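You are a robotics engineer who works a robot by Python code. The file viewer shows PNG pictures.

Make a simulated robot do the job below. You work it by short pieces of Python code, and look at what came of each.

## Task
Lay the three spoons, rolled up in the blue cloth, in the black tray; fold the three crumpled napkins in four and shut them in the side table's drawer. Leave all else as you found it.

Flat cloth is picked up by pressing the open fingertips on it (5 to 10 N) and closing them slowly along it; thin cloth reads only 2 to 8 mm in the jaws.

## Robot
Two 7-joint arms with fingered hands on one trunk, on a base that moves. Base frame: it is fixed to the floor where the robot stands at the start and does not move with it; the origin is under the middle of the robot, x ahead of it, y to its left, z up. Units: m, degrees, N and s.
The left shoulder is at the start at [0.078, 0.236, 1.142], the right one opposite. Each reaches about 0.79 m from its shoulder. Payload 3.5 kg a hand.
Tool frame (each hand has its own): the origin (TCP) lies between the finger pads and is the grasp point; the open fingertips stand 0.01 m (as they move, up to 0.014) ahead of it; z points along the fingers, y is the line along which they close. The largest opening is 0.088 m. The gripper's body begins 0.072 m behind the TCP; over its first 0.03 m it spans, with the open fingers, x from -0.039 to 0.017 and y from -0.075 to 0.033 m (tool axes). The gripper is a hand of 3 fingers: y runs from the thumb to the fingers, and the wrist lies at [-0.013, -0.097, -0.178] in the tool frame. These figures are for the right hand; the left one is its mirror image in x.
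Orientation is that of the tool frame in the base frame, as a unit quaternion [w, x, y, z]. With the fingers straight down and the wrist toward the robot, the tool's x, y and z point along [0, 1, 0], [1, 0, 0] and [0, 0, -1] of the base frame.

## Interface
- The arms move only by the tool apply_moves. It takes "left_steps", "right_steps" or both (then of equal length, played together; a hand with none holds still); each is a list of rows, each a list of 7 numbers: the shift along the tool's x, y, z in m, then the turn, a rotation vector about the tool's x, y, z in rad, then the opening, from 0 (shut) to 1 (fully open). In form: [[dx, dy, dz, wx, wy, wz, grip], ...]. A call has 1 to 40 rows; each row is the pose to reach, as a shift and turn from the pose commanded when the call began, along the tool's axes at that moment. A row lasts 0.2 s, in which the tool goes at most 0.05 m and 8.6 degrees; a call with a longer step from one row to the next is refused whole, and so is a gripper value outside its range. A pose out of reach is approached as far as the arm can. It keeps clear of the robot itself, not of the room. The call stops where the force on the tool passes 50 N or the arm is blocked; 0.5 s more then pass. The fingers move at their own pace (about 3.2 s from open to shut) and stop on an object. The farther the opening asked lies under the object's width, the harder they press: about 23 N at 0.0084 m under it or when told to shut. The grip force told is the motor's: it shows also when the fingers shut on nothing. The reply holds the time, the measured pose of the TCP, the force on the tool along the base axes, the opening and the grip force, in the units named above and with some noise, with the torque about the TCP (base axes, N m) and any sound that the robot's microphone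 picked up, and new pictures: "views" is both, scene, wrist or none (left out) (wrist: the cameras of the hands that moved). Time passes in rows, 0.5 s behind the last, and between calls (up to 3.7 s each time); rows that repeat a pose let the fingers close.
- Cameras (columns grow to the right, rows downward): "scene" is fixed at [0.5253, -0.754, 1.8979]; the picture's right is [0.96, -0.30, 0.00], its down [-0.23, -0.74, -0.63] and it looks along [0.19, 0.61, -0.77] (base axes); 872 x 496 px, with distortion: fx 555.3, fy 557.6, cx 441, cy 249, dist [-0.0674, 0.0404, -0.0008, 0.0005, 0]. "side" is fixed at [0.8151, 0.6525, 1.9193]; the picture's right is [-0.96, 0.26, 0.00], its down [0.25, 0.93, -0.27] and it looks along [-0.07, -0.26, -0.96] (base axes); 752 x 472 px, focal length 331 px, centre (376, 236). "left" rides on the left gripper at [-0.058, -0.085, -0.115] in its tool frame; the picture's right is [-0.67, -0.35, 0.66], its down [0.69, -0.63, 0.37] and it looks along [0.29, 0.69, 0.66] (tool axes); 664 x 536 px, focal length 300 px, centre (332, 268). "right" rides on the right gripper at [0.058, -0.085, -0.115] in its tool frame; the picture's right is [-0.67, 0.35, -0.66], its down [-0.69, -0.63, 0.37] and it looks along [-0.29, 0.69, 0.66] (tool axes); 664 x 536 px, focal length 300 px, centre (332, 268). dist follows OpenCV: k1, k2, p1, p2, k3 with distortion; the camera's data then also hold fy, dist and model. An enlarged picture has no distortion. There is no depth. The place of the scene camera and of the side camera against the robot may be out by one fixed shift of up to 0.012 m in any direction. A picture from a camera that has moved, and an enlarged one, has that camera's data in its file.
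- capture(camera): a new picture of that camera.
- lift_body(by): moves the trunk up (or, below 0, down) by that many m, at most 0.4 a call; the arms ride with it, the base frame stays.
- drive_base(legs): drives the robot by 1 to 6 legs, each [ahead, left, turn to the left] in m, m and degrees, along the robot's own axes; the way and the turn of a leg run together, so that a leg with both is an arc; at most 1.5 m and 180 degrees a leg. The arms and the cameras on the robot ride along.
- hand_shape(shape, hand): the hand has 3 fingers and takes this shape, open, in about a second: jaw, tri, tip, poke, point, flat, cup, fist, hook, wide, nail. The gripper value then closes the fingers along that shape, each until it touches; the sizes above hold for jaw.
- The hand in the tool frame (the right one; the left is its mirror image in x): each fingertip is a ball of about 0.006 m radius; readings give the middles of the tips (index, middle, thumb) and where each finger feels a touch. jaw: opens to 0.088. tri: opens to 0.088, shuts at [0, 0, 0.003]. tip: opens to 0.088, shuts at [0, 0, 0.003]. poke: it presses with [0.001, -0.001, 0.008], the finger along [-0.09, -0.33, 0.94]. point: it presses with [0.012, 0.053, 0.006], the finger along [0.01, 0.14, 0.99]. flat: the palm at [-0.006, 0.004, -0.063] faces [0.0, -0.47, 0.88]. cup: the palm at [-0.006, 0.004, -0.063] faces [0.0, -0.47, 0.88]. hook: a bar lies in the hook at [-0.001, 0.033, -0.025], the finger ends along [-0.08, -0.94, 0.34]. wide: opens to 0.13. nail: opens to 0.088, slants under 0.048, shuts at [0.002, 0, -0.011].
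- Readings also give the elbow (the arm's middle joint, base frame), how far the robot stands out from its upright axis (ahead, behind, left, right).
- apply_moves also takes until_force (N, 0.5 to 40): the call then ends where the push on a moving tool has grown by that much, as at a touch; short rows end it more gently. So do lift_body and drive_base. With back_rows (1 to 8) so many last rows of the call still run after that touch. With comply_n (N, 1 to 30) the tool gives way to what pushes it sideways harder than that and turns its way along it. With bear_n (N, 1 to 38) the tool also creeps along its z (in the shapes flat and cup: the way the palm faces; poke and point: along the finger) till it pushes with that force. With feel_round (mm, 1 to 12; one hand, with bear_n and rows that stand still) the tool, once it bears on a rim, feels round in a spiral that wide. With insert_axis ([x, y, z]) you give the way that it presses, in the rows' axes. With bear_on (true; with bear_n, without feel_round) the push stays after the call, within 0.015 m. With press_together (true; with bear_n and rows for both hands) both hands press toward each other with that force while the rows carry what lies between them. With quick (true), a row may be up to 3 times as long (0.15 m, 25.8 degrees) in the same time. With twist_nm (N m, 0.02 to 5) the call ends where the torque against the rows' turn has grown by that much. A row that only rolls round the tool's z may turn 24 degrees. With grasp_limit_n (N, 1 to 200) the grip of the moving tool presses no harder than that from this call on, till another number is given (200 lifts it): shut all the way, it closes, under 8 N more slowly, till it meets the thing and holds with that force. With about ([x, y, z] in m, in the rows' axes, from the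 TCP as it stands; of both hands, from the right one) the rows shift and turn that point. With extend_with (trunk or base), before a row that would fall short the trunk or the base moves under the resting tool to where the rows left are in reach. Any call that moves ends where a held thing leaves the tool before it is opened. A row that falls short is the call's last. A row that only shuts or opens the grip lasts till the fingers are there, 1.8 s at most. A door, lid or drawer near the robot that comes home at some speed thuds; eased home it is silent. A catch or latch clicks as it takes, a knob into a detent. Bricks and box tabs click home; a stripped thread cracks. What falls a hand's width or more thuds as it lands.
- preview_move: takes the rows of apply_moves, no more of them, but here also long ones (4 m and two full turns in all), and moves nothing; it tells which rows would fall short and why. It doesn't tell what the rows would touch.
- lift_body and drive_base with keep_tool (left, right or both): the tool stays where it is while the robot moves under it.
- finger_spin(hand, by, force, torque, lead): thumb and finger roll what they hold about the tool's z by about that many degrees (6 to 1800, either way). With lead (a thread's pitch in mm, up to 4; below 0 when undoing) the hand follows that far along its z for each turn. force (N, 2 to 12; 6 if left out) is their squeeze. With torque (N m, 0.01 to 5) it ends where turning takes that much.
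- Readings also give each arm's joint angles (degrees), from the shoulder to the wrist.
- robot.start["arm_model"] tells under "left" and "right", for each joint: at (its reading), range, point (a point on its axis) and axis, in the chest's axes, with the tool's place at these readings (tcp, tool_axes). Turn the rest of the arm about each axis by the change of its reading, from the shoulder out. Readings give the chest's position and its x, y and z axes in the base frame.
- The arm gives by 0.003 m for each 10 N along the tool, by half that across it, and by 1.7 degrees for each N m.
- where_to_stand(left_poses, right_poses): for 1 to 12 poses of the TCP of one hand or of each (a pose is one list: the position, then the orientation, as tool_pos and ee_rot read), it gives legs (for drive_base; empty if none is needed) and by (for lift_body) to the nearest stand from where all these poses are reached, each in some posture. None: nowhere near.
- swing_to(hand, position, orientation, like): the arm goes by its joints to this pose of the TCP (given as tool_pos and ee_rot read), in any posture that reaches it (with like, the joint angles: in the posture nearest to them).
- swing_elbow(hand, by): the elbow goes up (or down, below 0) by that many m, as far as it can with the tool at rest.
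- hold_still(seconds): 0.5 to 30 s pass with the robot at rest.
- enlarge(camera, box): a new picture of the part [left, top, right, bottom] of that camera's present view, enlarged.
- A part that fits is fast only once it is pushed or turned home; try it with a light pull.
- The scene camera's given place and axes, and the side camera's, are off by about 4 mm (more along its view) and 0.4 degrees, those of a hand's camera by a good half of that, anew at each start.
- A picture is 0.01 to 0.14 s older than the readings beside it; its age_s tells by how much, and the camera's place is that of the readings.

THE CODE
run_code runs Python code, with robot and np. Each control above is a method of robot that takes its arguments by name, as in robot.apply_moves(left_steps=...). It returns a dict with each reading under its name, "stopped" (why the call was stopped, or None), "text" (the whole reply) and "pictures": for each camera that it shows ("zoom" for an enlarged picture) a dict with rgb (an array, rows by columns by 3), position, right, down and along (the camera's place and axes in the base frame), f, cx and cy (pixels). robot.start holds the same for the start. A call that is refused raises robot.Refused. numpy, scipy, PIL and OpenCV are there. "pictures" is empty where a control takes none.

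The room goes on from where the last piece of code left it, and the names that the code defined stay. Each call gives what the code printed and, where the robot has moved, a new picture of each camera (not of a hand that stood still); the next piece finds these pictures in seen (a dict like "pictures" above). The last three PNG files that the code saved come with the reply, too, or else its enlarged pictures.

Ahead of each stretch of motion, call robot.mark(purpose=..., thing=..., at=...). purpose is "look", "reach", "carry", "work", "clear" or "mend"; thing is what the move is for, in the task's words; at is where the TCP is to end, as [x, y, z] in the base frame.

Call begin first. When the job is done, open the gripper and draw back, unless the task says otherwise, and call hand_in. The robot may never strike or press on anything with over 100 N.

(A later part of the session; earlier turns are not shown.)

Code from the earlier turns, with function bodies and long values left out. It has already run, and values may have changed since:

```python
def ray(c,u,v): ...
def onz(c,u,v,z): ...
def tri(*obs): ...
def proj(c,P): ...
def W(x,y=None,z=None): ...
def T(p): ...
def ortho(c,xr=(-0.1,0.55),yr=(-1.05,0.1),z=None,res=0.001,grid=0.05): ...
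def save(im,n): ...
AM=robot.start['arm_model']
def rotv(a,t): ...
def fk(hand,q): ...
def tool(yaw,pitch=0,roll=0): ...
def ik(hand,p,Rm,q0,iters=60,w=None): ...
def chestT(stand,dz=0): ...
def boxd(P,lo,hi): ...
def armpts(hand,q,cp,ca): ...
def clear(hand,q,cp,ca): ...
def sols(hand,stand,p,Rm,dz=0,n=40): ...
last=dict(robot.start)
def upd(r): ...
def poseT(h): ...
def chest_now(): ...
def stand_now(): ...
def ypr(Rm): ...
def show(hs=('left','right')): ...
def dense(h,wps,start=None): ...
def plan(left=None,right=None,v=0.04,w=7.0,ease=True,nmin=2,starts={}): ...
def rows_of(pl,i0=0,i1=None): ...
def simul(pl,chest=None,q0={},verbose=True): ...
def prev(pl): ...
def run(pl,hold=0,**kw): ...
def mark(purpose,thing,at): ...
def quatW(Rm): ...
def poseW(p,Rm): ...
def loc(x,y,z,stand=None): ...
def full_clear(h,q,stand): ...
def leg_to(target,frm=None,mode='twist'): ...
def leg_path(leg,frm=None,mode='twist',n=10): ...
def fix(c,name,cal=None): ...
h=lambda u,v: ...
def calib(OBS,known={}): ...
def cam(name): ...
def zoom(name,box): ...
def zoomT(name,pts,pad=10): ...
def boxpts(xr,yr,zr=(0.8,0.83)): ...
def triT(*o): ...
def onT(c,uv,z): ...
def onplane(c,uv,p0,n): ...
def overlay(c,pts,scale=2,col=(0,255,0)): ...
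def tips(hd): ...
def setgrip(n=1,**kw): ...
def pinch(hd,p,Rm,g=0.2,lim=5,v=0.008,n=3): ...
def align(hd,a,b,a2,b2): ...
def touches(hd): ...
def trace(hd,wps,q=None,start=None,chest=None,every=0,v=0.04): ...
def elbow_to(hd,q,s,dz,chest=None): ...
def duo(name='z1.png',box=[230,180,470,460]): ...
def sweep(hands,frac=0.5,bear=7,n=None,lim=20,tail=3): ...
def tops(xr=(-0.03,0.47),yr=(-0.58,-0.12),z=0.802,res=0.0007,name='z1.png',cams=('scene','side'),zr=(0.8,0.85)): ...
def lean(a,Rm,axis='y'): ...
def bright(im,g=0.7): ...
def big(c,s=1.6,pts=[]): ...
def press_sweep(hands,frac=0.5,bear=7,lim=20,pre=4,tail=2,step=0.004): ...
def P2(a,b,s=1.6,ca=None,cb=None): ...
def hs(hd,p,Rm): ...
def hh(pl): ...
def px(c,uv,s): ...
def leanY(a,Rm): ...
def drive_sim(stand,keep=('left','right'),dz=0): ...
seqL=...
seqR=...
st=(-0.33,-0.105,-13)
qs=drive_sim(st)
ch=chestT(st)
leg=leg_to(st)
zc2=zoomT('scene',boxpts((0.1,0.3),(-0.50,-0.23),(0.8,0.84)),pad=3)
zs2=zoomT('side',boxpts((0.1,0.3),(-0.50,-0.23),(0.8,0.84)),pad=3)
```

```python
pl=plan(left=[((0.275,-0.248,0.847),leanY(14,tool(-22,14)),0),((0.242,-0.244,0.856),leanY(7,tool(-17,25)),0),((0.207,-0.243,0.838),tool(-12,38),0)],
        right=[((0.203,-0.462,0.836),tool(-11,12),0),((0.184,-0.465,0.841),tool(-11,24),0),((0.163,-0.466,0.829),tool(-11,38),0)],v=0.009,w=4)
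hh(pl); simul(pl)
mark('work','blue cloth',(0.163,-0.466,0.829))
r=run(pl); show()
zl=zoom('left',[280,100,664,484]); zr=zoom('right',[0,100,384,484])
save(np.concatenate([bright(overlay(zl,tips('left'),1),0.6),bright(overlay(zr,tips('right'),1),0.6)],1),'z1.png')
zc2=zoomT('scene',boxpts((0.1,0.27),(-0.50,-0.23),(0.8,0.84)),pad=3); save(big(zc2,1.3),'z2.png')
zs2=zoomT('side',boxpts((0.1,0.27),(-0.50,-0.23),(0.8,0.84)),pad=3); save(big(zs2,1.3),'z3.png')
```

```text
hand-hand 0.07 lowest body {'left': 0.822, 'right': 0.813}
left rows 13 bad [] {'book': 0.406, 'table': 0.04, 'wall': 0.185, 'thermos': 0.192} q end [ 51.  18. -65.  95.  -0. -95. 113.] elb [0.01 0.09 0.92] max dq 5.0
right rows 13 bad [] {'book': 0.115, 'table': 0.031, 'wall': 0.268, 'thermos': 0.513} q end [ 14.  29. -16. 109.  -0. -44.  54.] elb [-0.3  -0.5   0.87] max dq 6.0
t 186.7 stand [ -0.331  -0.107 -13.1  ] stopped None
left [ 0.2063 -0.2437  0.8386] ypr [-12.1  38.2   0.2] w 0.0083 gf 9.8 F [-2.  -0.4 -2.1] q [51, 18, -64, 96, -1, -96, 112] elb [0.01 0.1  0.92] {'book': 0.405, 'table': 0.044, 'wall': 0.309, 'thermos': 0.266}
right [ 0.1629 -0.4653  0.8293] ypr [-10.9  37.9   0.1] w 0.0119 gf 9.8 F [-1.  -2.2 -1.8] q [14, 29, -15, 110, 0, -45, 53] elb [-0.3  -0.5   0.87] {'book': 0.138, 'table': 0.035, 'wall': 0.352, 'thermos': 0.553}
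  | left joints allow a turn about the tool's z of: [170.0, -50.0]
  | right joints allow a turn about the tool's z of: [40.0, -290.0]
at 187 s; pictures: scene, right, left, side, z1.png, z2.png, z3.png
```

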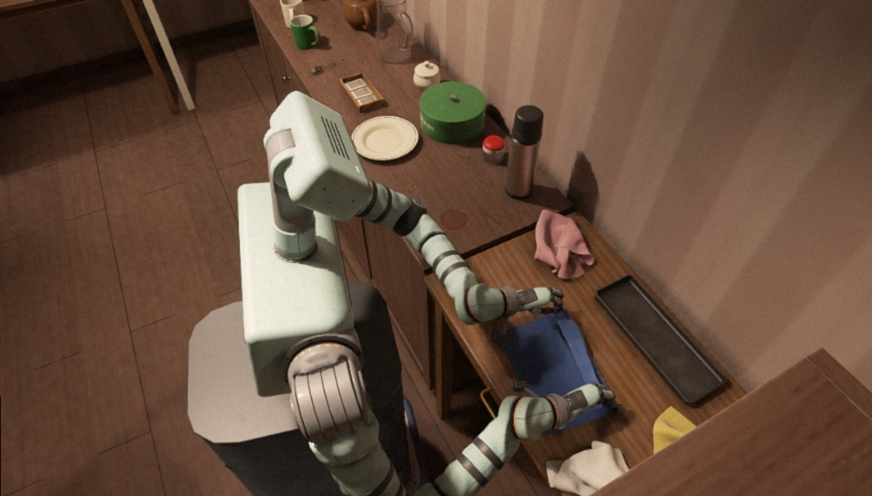

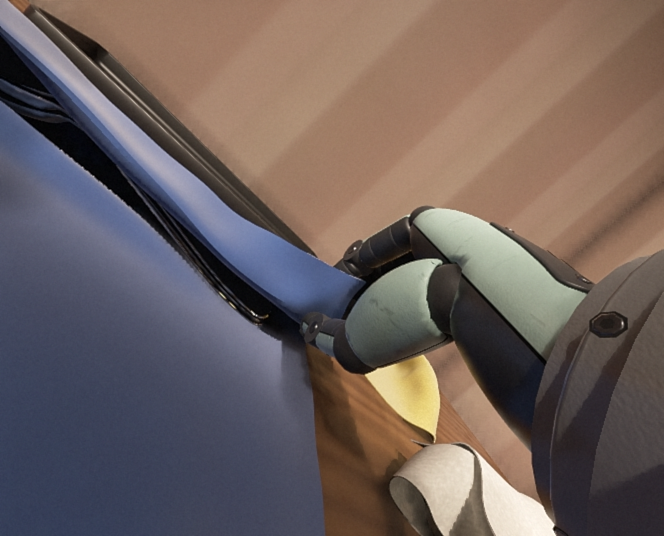

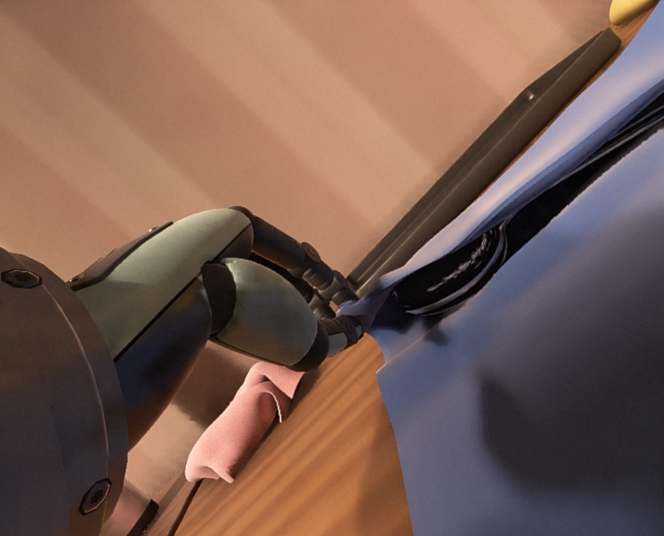

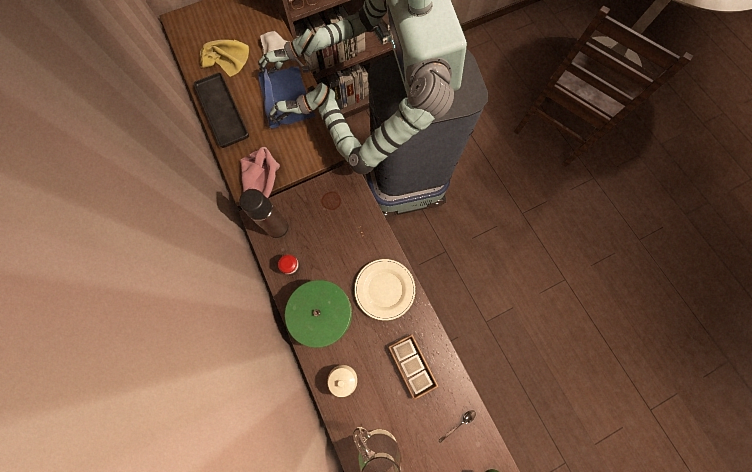

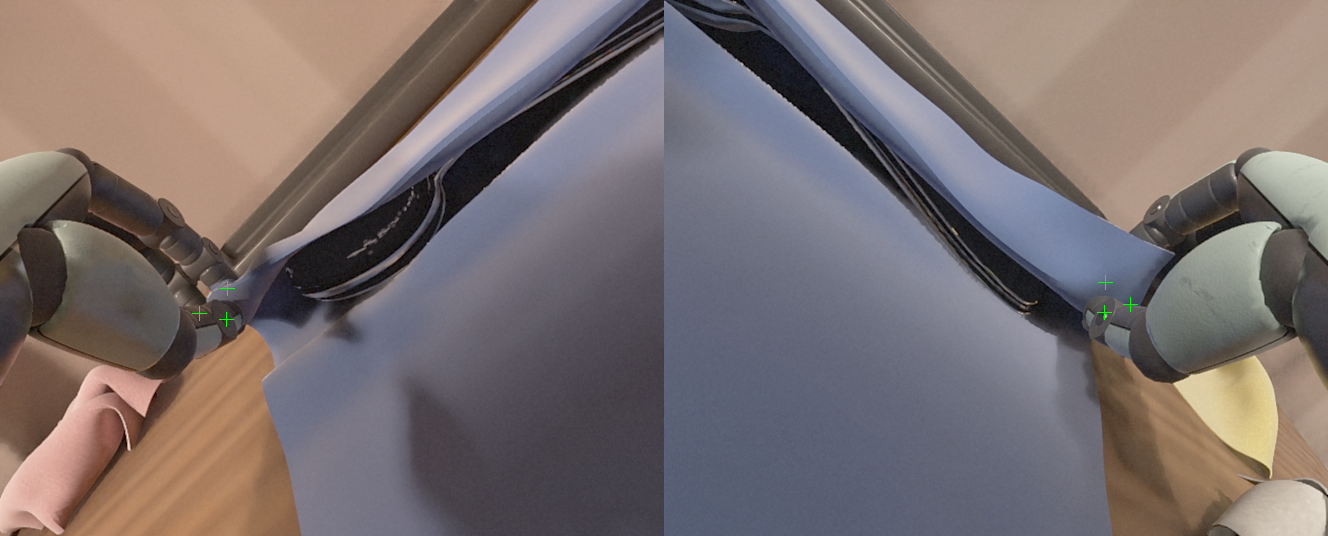

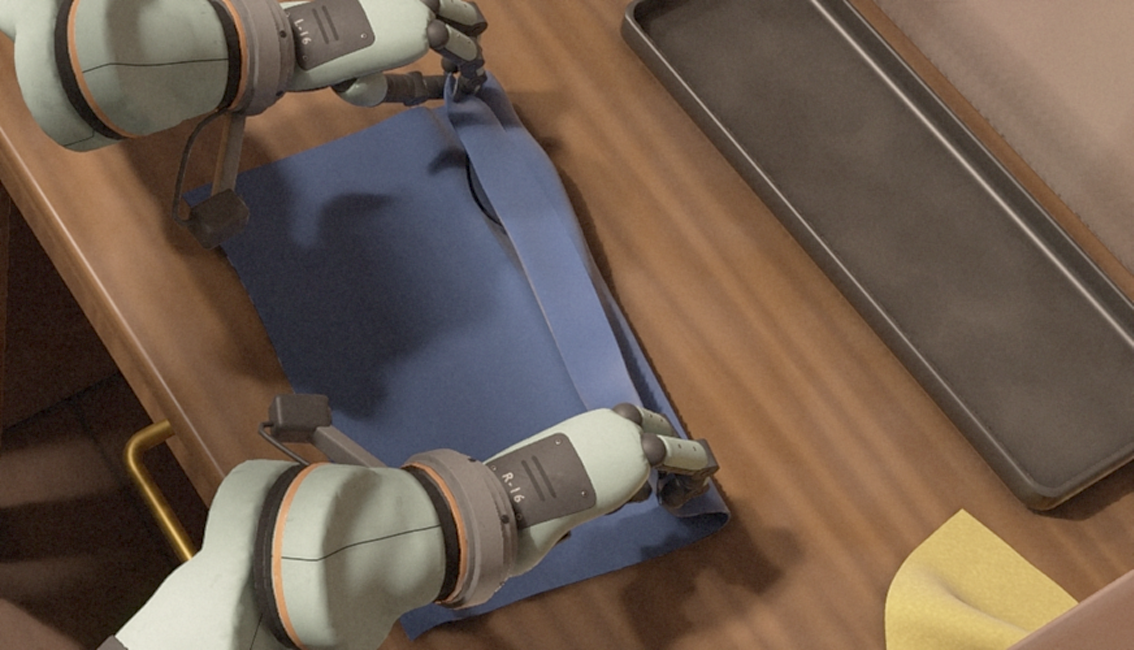

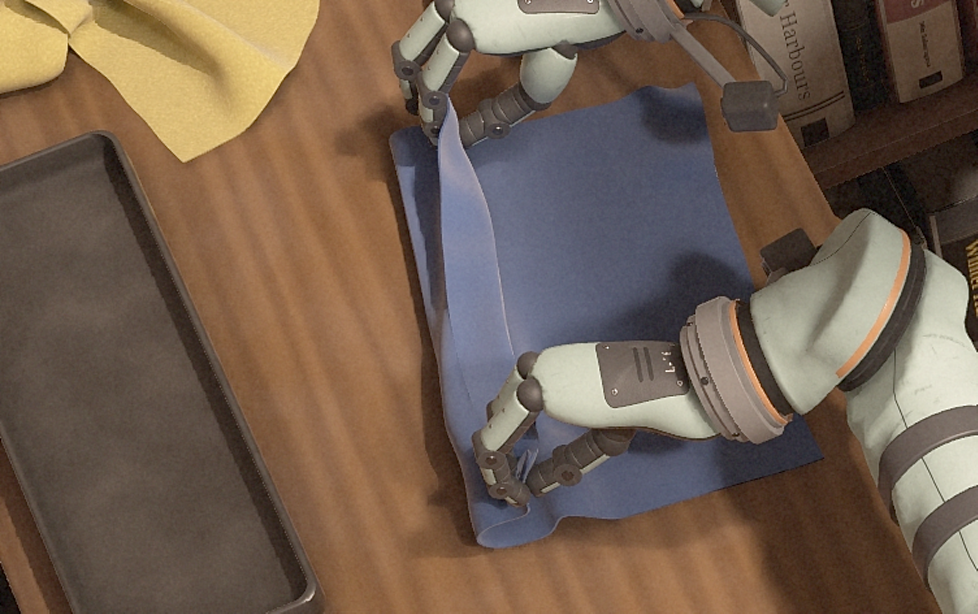

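```python
FL=np.array([0.065,-0.2175]); FR=np.array([0.033,-0.466])
print('FL',onT(zs2,(823/1.3,459/1.3),0.802),'FR',onT(zs2,(696/1.3,84/1.3),0.803),onT(zc2,(413/1.3,638/1.3),0.803))
eY=(FL-FR)/np.linalg.norm(FL-FR); eX=np.array([eY[1],-eY[0]]); print(eX,eY)
def corner_pose(C,ein_side,ein_front,yaw,a=0.035,b=0.012,g=0.41):
    f=C+a*ein_side+b*ein_front; d=np.array([np.cos(np.radians(yaw)),np.sin(np.radians(yaw))])
    return f-d*(0.006+0.044*g)
yL,yR=-70,55
PL=corner_pose(FL,-eY,eX,yL); PR=corner_pose(FR,eY,eX,yR); print(PL,PR)
wl=[((0.197,-0.244,0.826),tool(-12,38),0),((0.195,-0.244,0.824),tool(-12,38),0.3),((0.185,-0.222,0.838),tool(-16,32),0.41),((0.13,-0.215,0.855),tool(-42,14),0.41),((*PL,0.845),tool(yL,0),0.41)]
wr=[((0.157,-0.467,0.823),tool(-11,38),0),((0.155,-0.467,0.823),tool(-11,38),0.3),((0.145,-0.485,0.838),tool(-6,32),0.41),((0.095,-0.475,0.855),lean(10,tool(24,10)),0.41),((*PR,0.845),tool(yR,0),0.41)]
for dz in (0,-0.04,-0.08):
    q=np.array(last['right_joint angles'],float)
    if dz: q=elbow_to('right',q,poseT('right'),dz)
    q,s=trace('right',wr,q,every=0)
q,s=trace('right',wr[:4]); q=elbow_to('right',q,s,-0.08); q,s=trace('right',wr[4:],q,s)
trace('left',wl)
```

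```text
FL [ 0.0647 -0.2165  0.802 ] FR [ 0.0324 -0.4639  0.803 ] [ 0.033  -0.4677  0.803 ]
[ 0.9918 -0.1277] [0.1277 0.9918]
[ 0.0642 -0.2312] [ 0.0356 -0.4525]
right book -0.018 elbow-table 0.129 bad 0 q [ 52.  83. -62. 112. 116. -46. -27.] elb [-0.26 -0.65  1.12]
  elbow [-0.29 -0.39  0.83] [ 12.   5.   3. 109.  16. -42.  11.]
right book 0.024 elbow-table 0.118 bad 0 q [ 24.  58. -15. 111. 107. -85. -12.] elb [-0.28 -0.61  0.98]
  elbow [-0.29 -0.39  0.83] [ 12.   5.   3. 109.  16. -42.  11.]
right book 0.024 elbow-table 0.118 bad 0 q [ 24.  58. -15. 111. 107. -85. -12.] elb [-0.28 -0.61  0.98]
right book -0.013 elbow-table 0.129 bad 0 q [ 30.  78. -40. 115.  59. -25.  23.] elb [-0.3  -0.65  1.07]
  elbow [-0.32 -0.62  0.99] [ 17.  62. -18. 114.  72. -43.   7.]
right book -0.005 elbow-table 0.206 bad 0 q [ 32.  71. -31. 111. 110. -66. -18.] elb [-0.28 -0.64  1.04]
left book 0.403 elbow-table 0.057 bad 0 q [ 68.  37. -70. 115.  66. -71.  57.] elb [0.07 0.15 1.03]
at 187 s; pictures: none, as the robot has not moved
```

```python
def postures(hd,p,Rm,q0,chest=None,n=60,step=3.0,every=4):
    cp,ca=chest or chest_now(); pl_=ca.T@(np.array(p)-cp); Rl=ca.T@Rm
    q,ok=ik(hd,pl_,Rl,q0,iters=200); out=[]
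    if not ok: return out
    for sgn in (1,-1):
        qq=q.copy(); prevn=None; lst=[]
        for i in range(n):
            pc,Rc,pts,axs=fk(hd,qq); J=np.r_[np.cross(axs,pc-pts).T,axs.T]; nv=np.linalg.svd(J)[2][-1]
            if prevn is None:
                nv=nv*np.sign(nv[1] if abs(nv[1])>1e-3 else nv[2])*sgn
            elif nv@prevn<0: nv=-nv
            prevn=nv; q2,ok=ik(hd,pl_,Rl,qq+nv*step)
            if not ok or np.linalg.norm(q2-qq)<0.3*step: break
            qq=q2; lst.append(qq)
        out=(out+[q]+lst) if sgn==1 else (lst[::-1]+out)
    return out
def showpost(hd,L,chest=None,every=4):
    cp,ca=chest or chest_now()
    for i,q in enumerate(L):
        if i%every==0:
            c,pts=clear(hd,q,cp,ca); print(i,q.round(0),pts[3].round(2),c['book'],c['table'])
L=postures('right',(*PR,0.845),tool(yR,0),[24,58,-15,111,107,-85,-12]); showpost('right',L)
```

```text
0 [  27.   10.   23.  111.  118. -162.   14.] [-0.22 -0.43  0.86] 0.104 0.085
4 [  26.   13.   20.  111.  114. -153.    9.] [-0.23 -0.44  0.86] 0.104 0.085
8 [  24.   17.   17.  111.  111. -144.    5.] [-0.24 -0.46  0.86] 0.104 0.085
12 [  23.   23.   13.  111.  109. -135.    2.] [-0.25 -0.49  0.87] 0.104 0.085
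16 [  22.   28.    8.  111.  107. -126.   -1.] [-0.26 -0.51  0.88] 0.104 0.085
20 [  22.   35.    4.  111.  107. -117.   -4.] [-0.27 -0.53  0.9 ] 0.101 0.085
24 [  21.   41.   -0.  111.  106. -108.   -6.] [-0.27 -0.56  0.91] 0.077 0.085
28 [ 22.  47.  -5. 111. 106. -99.  -8.] [-0.28 -0.58  0.94] 0.056 0.085
32 [ 23.  53. -11. 111. 107. -91. -10.] [-0.28 -0.6   0.96] 0.036 0.085
36 [ 24.  59. -16. 111. 108. -83. -13.] [-0.28 -0.61  0.98] 0.02 0.085
40 [ 27.  65. -22. 111. 108. -75. -15.] [-0.28 -0.63  1.01] 0.007 0.085
44 [ 30.  70. -29. 111. 110. -68. -17.] [-0.28 -0.64  1.04] -0.002 0.085
48 [ 35.  74. -37. 112. 111. -61. -20.] [-0.27 -0.64  1.06] -0.009 0.085
52 [ 40.  78. -45. 112. 113. -55. -22.] [-0.27 -0.65  1.08] -0.013 0.085
56 [ 46.  81. -53. 112. 114. -50. -24.] [-0.26 -0.65  1.1 ] -0.014 0.085
60 [ 52.  83. -61. 112. 116. -46. -27.] [-0.26 -0.65  1.12] -0.015 0.085
64 [ 59.  84. -70. 113. 118. -42. -29.] [-0.25 -0.65  1.13] -0.014 0.085
68 [ 65.  85. -78. 113. 120. -38. -32.] [-0.24 -0.65  1.15] -0.013 0.085
72 [ 72.  85. -87. 113. 122. -35. -35.] [-0.24 -0.65  1.16] -0.011 0.085
76 [ 79.  85. -95. 113. 125. -32. -39.] [-0.23 -0.64  1.17] -0.008 0.085
80 [  85.   85. -103.  113.  129.  -29.  -43.] [-0.22 -0.64  1.18] -0.005 0.085
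84 [  91.   84. -111.  113.  133.  -26.  -47.] [-0.22 -0.64  1.2 ] -0.001 0.085
88 [  96.   83. -118.  112.  138.  -24.  -53.] [-0.21 -0.63  1.21] 0.004 0.085
92 [ 101.   82. -124.  112.  145.  -21.  -59.] [-0.2  -0.63  1.22] 0.008 0.085
at 187 s; pictures: none, as the robot has not moved
```

```python
def jpath(hd,q0,q1,chest=None,n=10,verbose=True):
    cp,ca=chest or chest_now(); mn={}; low=9
    for u in np.linspace(0,1,n+1):
        q=np.array(q0)*(1-u)+np.array(q1)*u; c,pts=clear(hd,q,cp,ca); p,Rm,_,_=fk(hd,q); p=ca@p+cp; Rm=ca@Rm
        S,r_=hs(hd,p,Rm); lo=float((S[:,2]-r_).min()); low=min(low,lo)
        for k in c: mn[k]=min(mn.get(k,9),c[k])
        if verbose: print(round(u,1),p.round(3),ypr(Rm).round(0),round(lo,3),pts[3].round(2))
    print(mn,'low',round(low,3))
wr2=[wr[0],wr[1],((0.143,-0.482,0.842),tool(-9,34),0.41),((0.13,-0.48,0.86),tool(-7,30),0.41)]
q,s=trace('right',wr2); jpath('right',q,L[16])
```

```text
right book 0.08 elbow-table 0.129 bad 0 q [ 14.  42. -14. 119.  23. -56.  53.] elb [-0.31 -0.55  0.91]
0.0 [ 0.13 -0.48  0.86] [-7. 30.  0.] 0.847 [-0.31 -0.55  0.91]
0.1 [ 0.124 -0.487  0.85 ] [-6. 24. -2.] 0.837 [-0.31 -0.55  0.9 ]
0.2 [ 0.116 -0.489  0.841] [-4. 18. -3.] 0.828 [-0.3  -0.55  0.9 ]
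0.3 [ 0.106 -0.489  0.834] [-0. 13. -3.] 0.821 [-0.3  -0.54  0.9 ]
0.4 [ 0.095 -0.485  0.829] [ 5.  7. -3.] 0.816 [-0.29 -0.54  0.89]
0.5 [ 0.084 -0.48   0.826] [11.  3. -3.] 0.813 [-0.28 -0.53  0.89]
0.6 [ 0.073 -0.473  0.827] [18. -0. -1.] 0.814 [-0.28 -0.53  0.89]
0.7 [ 0.062 -0.467  0.829] [26. -2. -0.] 0.816 [-0.27 -0.52  0.89]
0.8 [ 0.052 -0.461  0.833] [35. -3.  1.] 0.82 [-0.27 -0.52  0.89]
0.9 [ 0.043 -0.456  0.839] [45. -2.  1.] 0.826 [-0.26 -0.52  0.88]
1.0 [ 0.036 -0.452  0.845] [55.  0. -0.] 0.832 [-0.26 -0.51  0.88]
{'book': 0.08, 'table': 0.064, 'wall': 0.375, 'thermos': 0.59} low 0.813
at 187 s; pictures: none, as the robot has not moved
```

```python
wl=[((0.197,-0.244,0.826),tool(-12,38),0),((0.195,-0.244,0.824),tool(-12,38),0.3),((0.185,-0.222,0.838),tool(-16,32),0.41),((0.13,-0.218,0.856),tool(-42,14),0.41),((*PL,0.845),tool(yL,0),0.41)]
wr=[((0.157,-0.467,0.823),tool(-11,38),0),((0.155,-0.467,0.823),tool(-11,38),0.3),((0.146,-0.484,0.838),tool(-10,36),0.41),((0.135,-0.482,0.865),tool(-8,32),0.41),((0.128,-0.477,0.878),tool(-6,30),0.41)]
mark('work','blue cloth',(0.155,-0.467,0.823))
pl=plan(left=wl[:2],right=wr[:2],v=[0.006,0.0007],w=7,ease=False)
r=run(pl)
mark('reach','blue cloth',(*PL,0.845))
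pl=plan(left=wl[2:],right=wr[2:],v=[0.012,0.03,0.03]); hh(pl); simul(pl)
r=run(pl)
L=postures('right',(*PR,0.85),tool(yR,0),L[16]); qt=min(L,key=lambda q:abs(q[5]+126)); print(qt.round(0))
jpath('right',last['right_joint angles'],qt,verbose=False)
show()
zc2=zoomT('scene',boxpts((0.0,0.27),(-0.50,-0.2),(0.8,0.84)),pad=3); save(big(zc2,1.3),'z2.png')
zs2=zoomT('side',boxpts((0.0,0.27),(-0.50,-0.2),(0.8,0.84)),pad=3); save(big(zs2,1.3),'z3.png')
```

```text
hand-hand 0.069 lowest body {'left': 0.808, 'right': 0.808}
left rows 13 bad [] {'book': 0.402, 'table': 0.027, 'wall': 0.317, 'thermos': 0.194} q end [ 69.  38. -71. 115.  66. -70.  57.] elb [0.08 0.15 1.03] max dq 7.0
right rows 13 bad [] {'book': 0.073, 'table': 0.026, 'wall': 0.358, 'thermos': 0.559} q end [ 15.  44. -14. 121.  27. -59.  53.] elb [-0.31 -0.56  0.91] max dq 3.0
[  23.   29.    8.  111.  108. -126.   -0.]
{'book': 0.073, 'table': 0.077, 'wall': 0.379, 'thermos': 0.59} low 0.825
t 191.9 stand [ -0.331  -0.107 -13.1  ] stopped None
left [ 0.0642 -0.2313  0.8452] ypr [-70.1  -0.1   0.1] w 0.0353 gf 0.0 F [-0.4 -1.   0.2] q [69, 38, -71, 116, 66, -71, 57] elb [0.08 0.15 1.03] {'book': 0.457, 'table': 0.088, 'wall': 0.345, 'thermos': 0.194}
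right [ 0.1284 -0.4769  0.8771] ypr [-6.2 30.1 -0.4] w 0.0346 gf 0.1 F [-1.2 -1.7 -2. ] q [15, 44, -14, 122, 26, -60, 54] elb [-0.31 -0.56  0.91] {'book': 0.073, 'table': 0.093, 'wall': 0.38, 'thermos': 0.59}
  | left joints allow a turn about the tool's z of: [270.0, -70.0]
  | right joints allow a turn about the tool's z of: [80.0, -50.0]
at 192 s; pictures: scene, right, left, side, z2.png, z3.png
```

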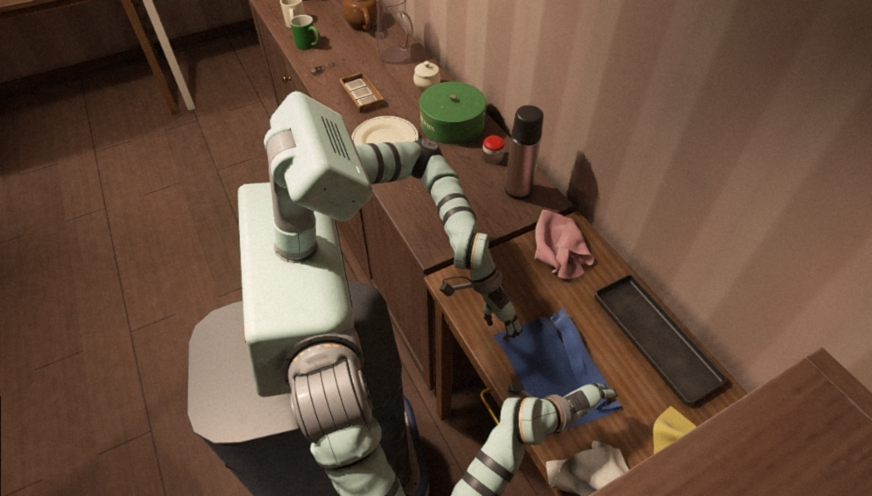

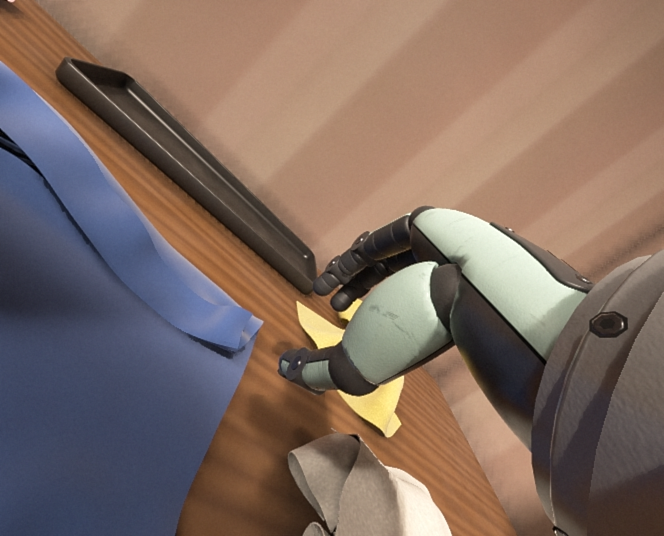

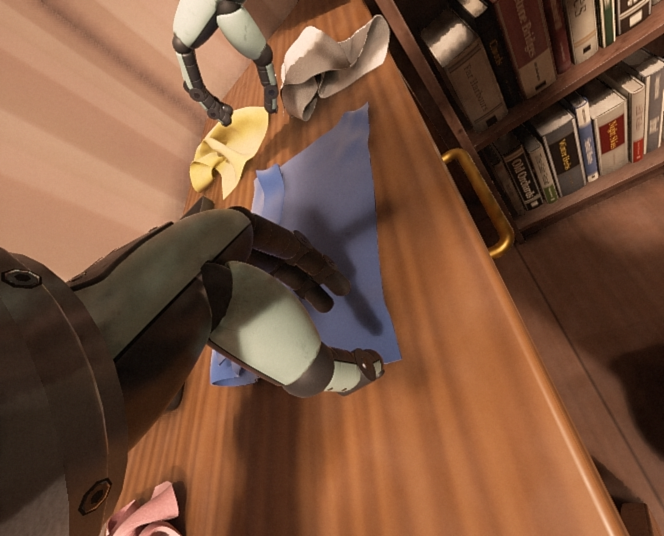

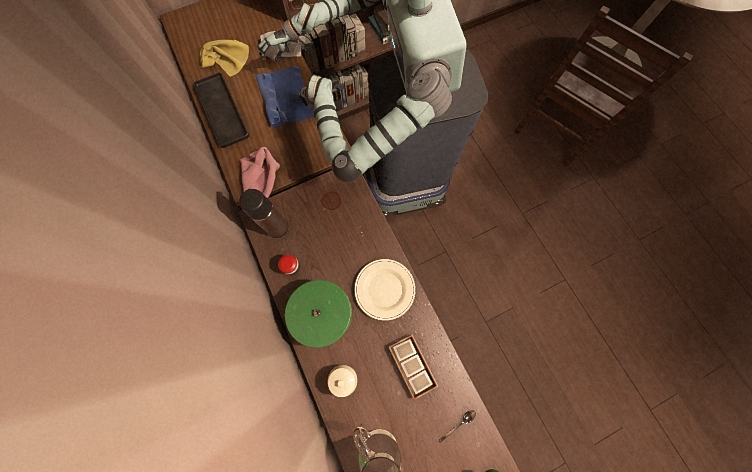

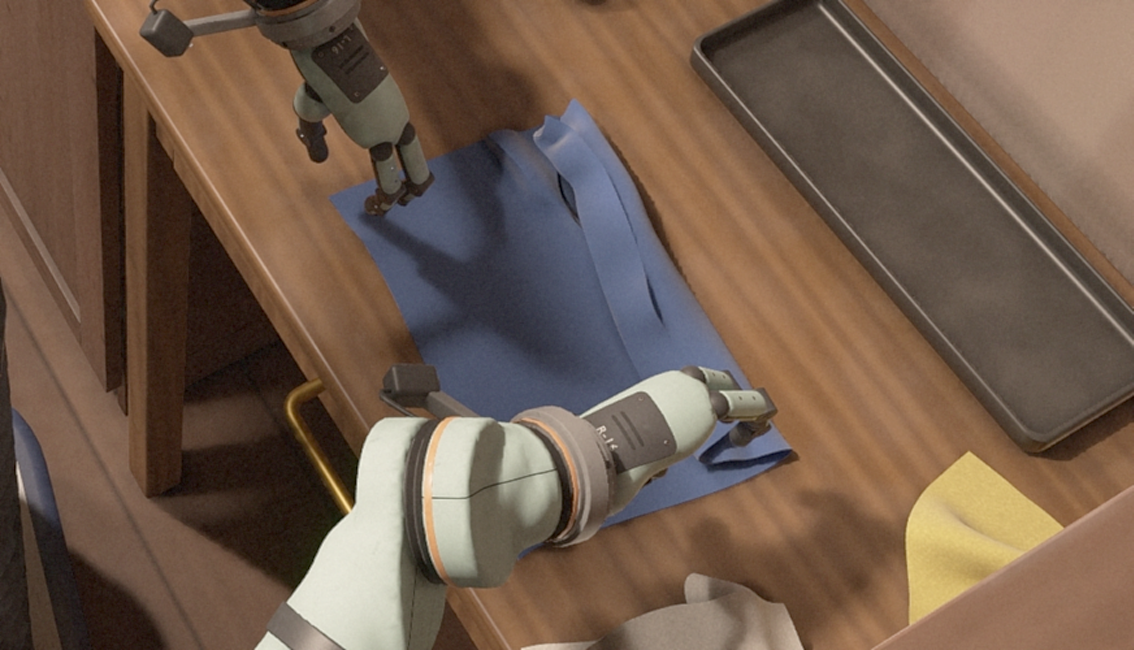

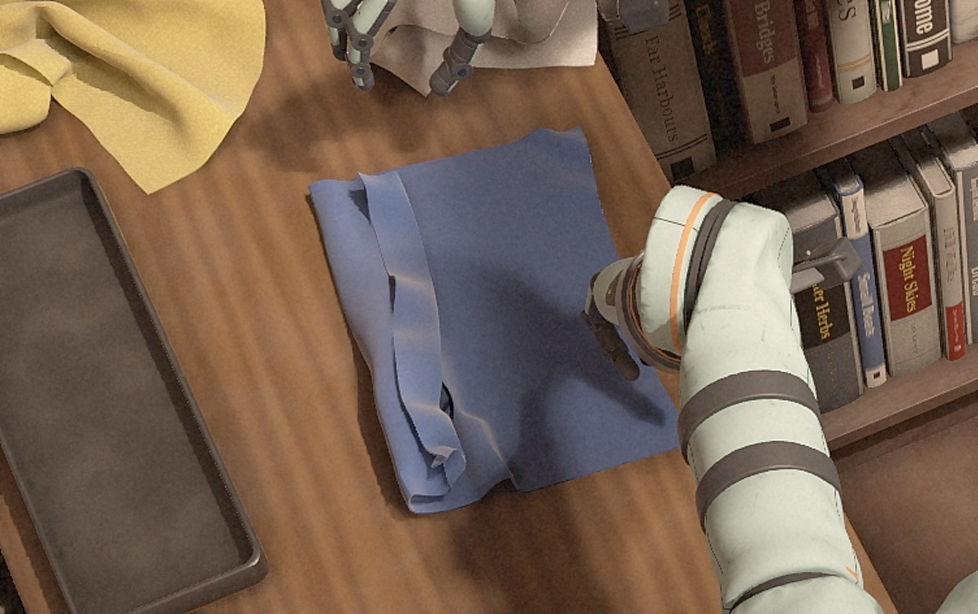

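```python
cl=cam('left')
FL3=triT(px(zc2,(330,198),1.3),px(cl,(402,359),1)); FR3=triT(px(zs2,(579,127),1.3),px(cl,(367,102),1)); print(FL3,FR3)
print(onT(zc2,(330/1.3,198/1.3),0.802),onT(cl,(402,359),0.802),onT(zs2,(579/1.3,127/1.3),0.803))
mark('reach','blue cloth',(*PR,0.85))
pw=poseW((*PR,0.85),tool(yR,0))
r=upd(robot.swing_to(hand='right',position=pw[:3],orientation=pw[3:],like=[float(x) for x in qt])); show()
duo('z1.png',[200,180,500,480])
```

```text
(array([ 0.0606, -0.2193,  0.8004]), [0.0003, 0.0003]) (array([ 0.0333, -0.4665,  0.8022]), [0.0003, 0.0003])
[ 0.0604 -0.22    0.802 ] [ 0.0594 -0.2188  0.802 ] [ 0.0337 -0.4653  0.803 ]
t 193.8 stand [ -0.331  -0.107 -13.1  ] stopped None
left [ 0.0644 -0.2311  0.8452] ypr [-70.1  -0.1   0.1] w 0.0353 gf 0.1 F [-1.2 -0.4 -2.1] q [69, 38, -71, 115, 66, -71, 57] elb [0.08 0.15 1.03] {'book': 0.457, 'table': 0.088, 'wall': 0.345, 'thermos': 0.194}
right [ 0.0352 -0.4524  0.85  ] ypr [55.   0.1  0.1] w 0.0346 gf 0.1 F [-0.4 -1.  -2.3] q [22, 29, 8, 112, 109, -127, 1] elb [-0.26 -0.51  0.88] {'book': 0.105, 'table': 0.092, 'wall': 0.413, 'thermos': 0.63}
at 194 s; pictures: scene, right, side, z1.png
```

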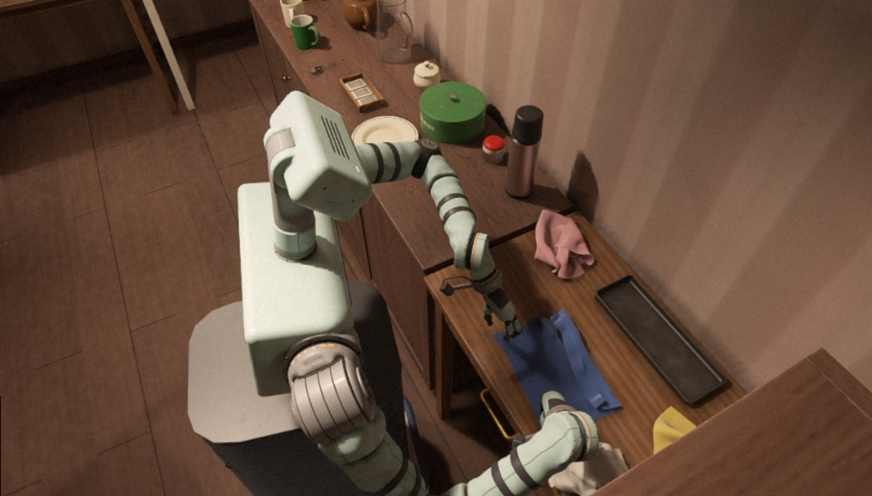

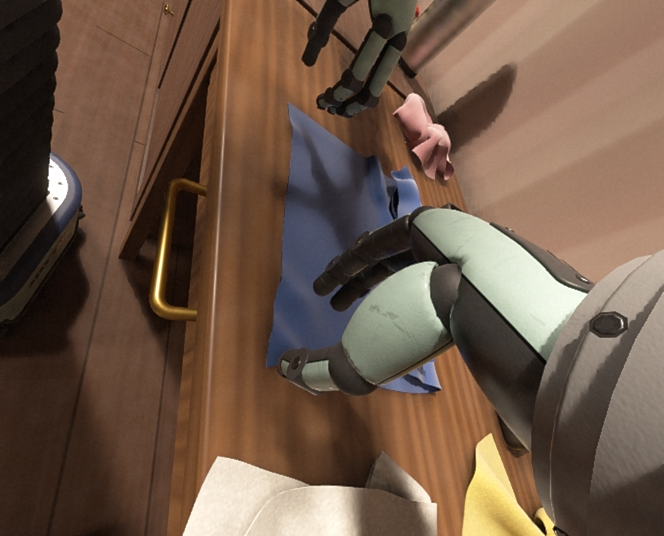

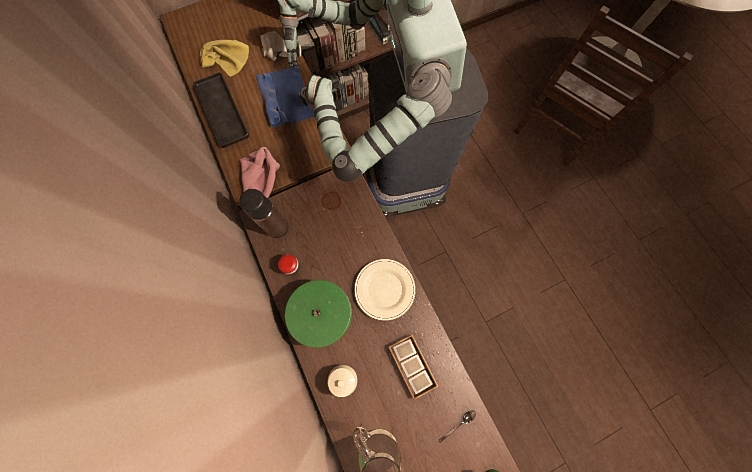

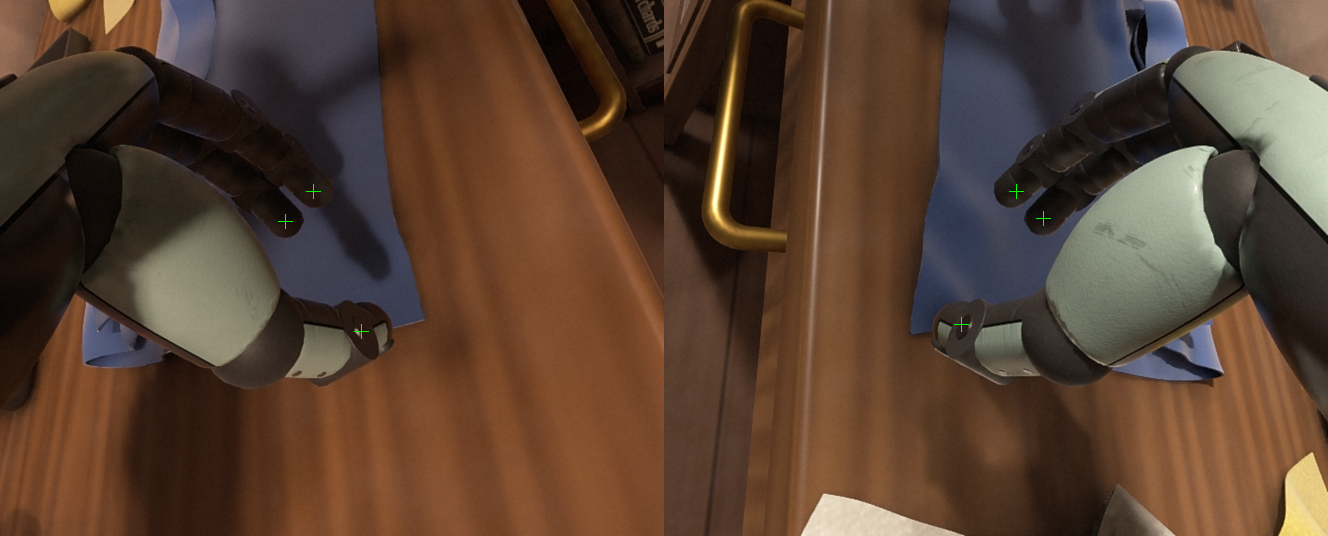

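```python
FL=np.array([0.0603,-0.2195]); FR=np.array([0.0333,-0.4665])
eY=(FL-FR)/np.linalg.norm(FL-FR); eX=np.array([eY[1],-eY[0]])
PL=corner_pose(FL,-eY,eX,-72,b=0.017); PR=corner_pose(FR,eY,eX,58,b=0.018); print(PL,PR)
mark('reach','blue cloth',(*PL,0.811))
pl=plan(left=[((*PL,0.8125),tool(-72,0),0.41)],right=[((*PR,0.8125),tool(58,0),0.41)],v=0.012); simul(pl)
r=run(pl)
r=press_sweep(['left','right'],frac=0.5,bear=7,lim=15)
show(); print(tips('left'),tips('right'))
duo('z1.png',[230,220,450,440])
zs2=zoomT('side',boxpts((0.0,0.27),(-0.50,-0.2),(0.8,0.84)),pad=3); save(big(zs2,1.3),'z3.png')
```

```text
[ 0.066  -0.2333] [ 0.0423 -0.4541]
left rows 5 bad [] {'book': 0.455, 'table': 0.053, 'wall': 0.345, 'thermos': 0.194} q end [ 66.  36. -72. 110.  62. -66.  51.] elb [0.07 0.15 1.01] max dq 2.0
right rows 5 bad [] {'book': 0.103, 'table': 0.053, 'wall': 0.406, 'thermos': 0.628} q end [  22.   24.    9.  105.  104. -126.  -10.] elb [-0.25 -0.49  0.87] max dq 3.0
[('left', array([ 0.066 , -0.2336,  0.8107]), [-0.9, -0.1, 7.9]), ('right', array([ 0.043 , -0.4535,  0.8102]), [0.0, -0.4, 7.8])]
t 199.5 stand [ -0.331  -0.107 -13.1  ] stopped None
left [ 0.0712 -0.2497  0.8095] ypr [-71.8   0.3  -0.2] w 0.0101 gf 14.7 F [-0.2  1.1  8.5] q [66, 33, -72, 107, 62, -65, 50] elb [0.07 0.13 1.01] {'book': 0.441, 'table': 0.052, 'wall': 0.354, 'thermos': 0.203}
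right [ 0.052  -0.4386  0.809 ] ypr [58.   0.1  0. ] w 0.0083 gf 15.3 F [-1.5 -3.5  6.8] q [23, 22, 7, 105, 101, -125, -10] elb [-0.25 -0.48  0.87] {'book': 0.121, 'table': 0.052, 'wall': 0.399, 'thermos': 0.61}
  | left joints allow a turn about the tool's z of: [260.0, -90.0]
  | right joints allow a turn about the tool's z of: [90.0, -220.0]
[array([ 0.0694, -0.2596,  0.8079]), array([ 0.0824, -0.2542,  0.8073]), array([ 0.0686, -0.2465,  0.8095])] [array([ 0.0502, -0.4306,  0.8076]), array([ 0.0635, -0.436 ,  0.8073]), array([ 0.0503, -0.4414,  0.8092])]
at 200 s; pictures: scene, right, left, side, z1.png, z3.png
```

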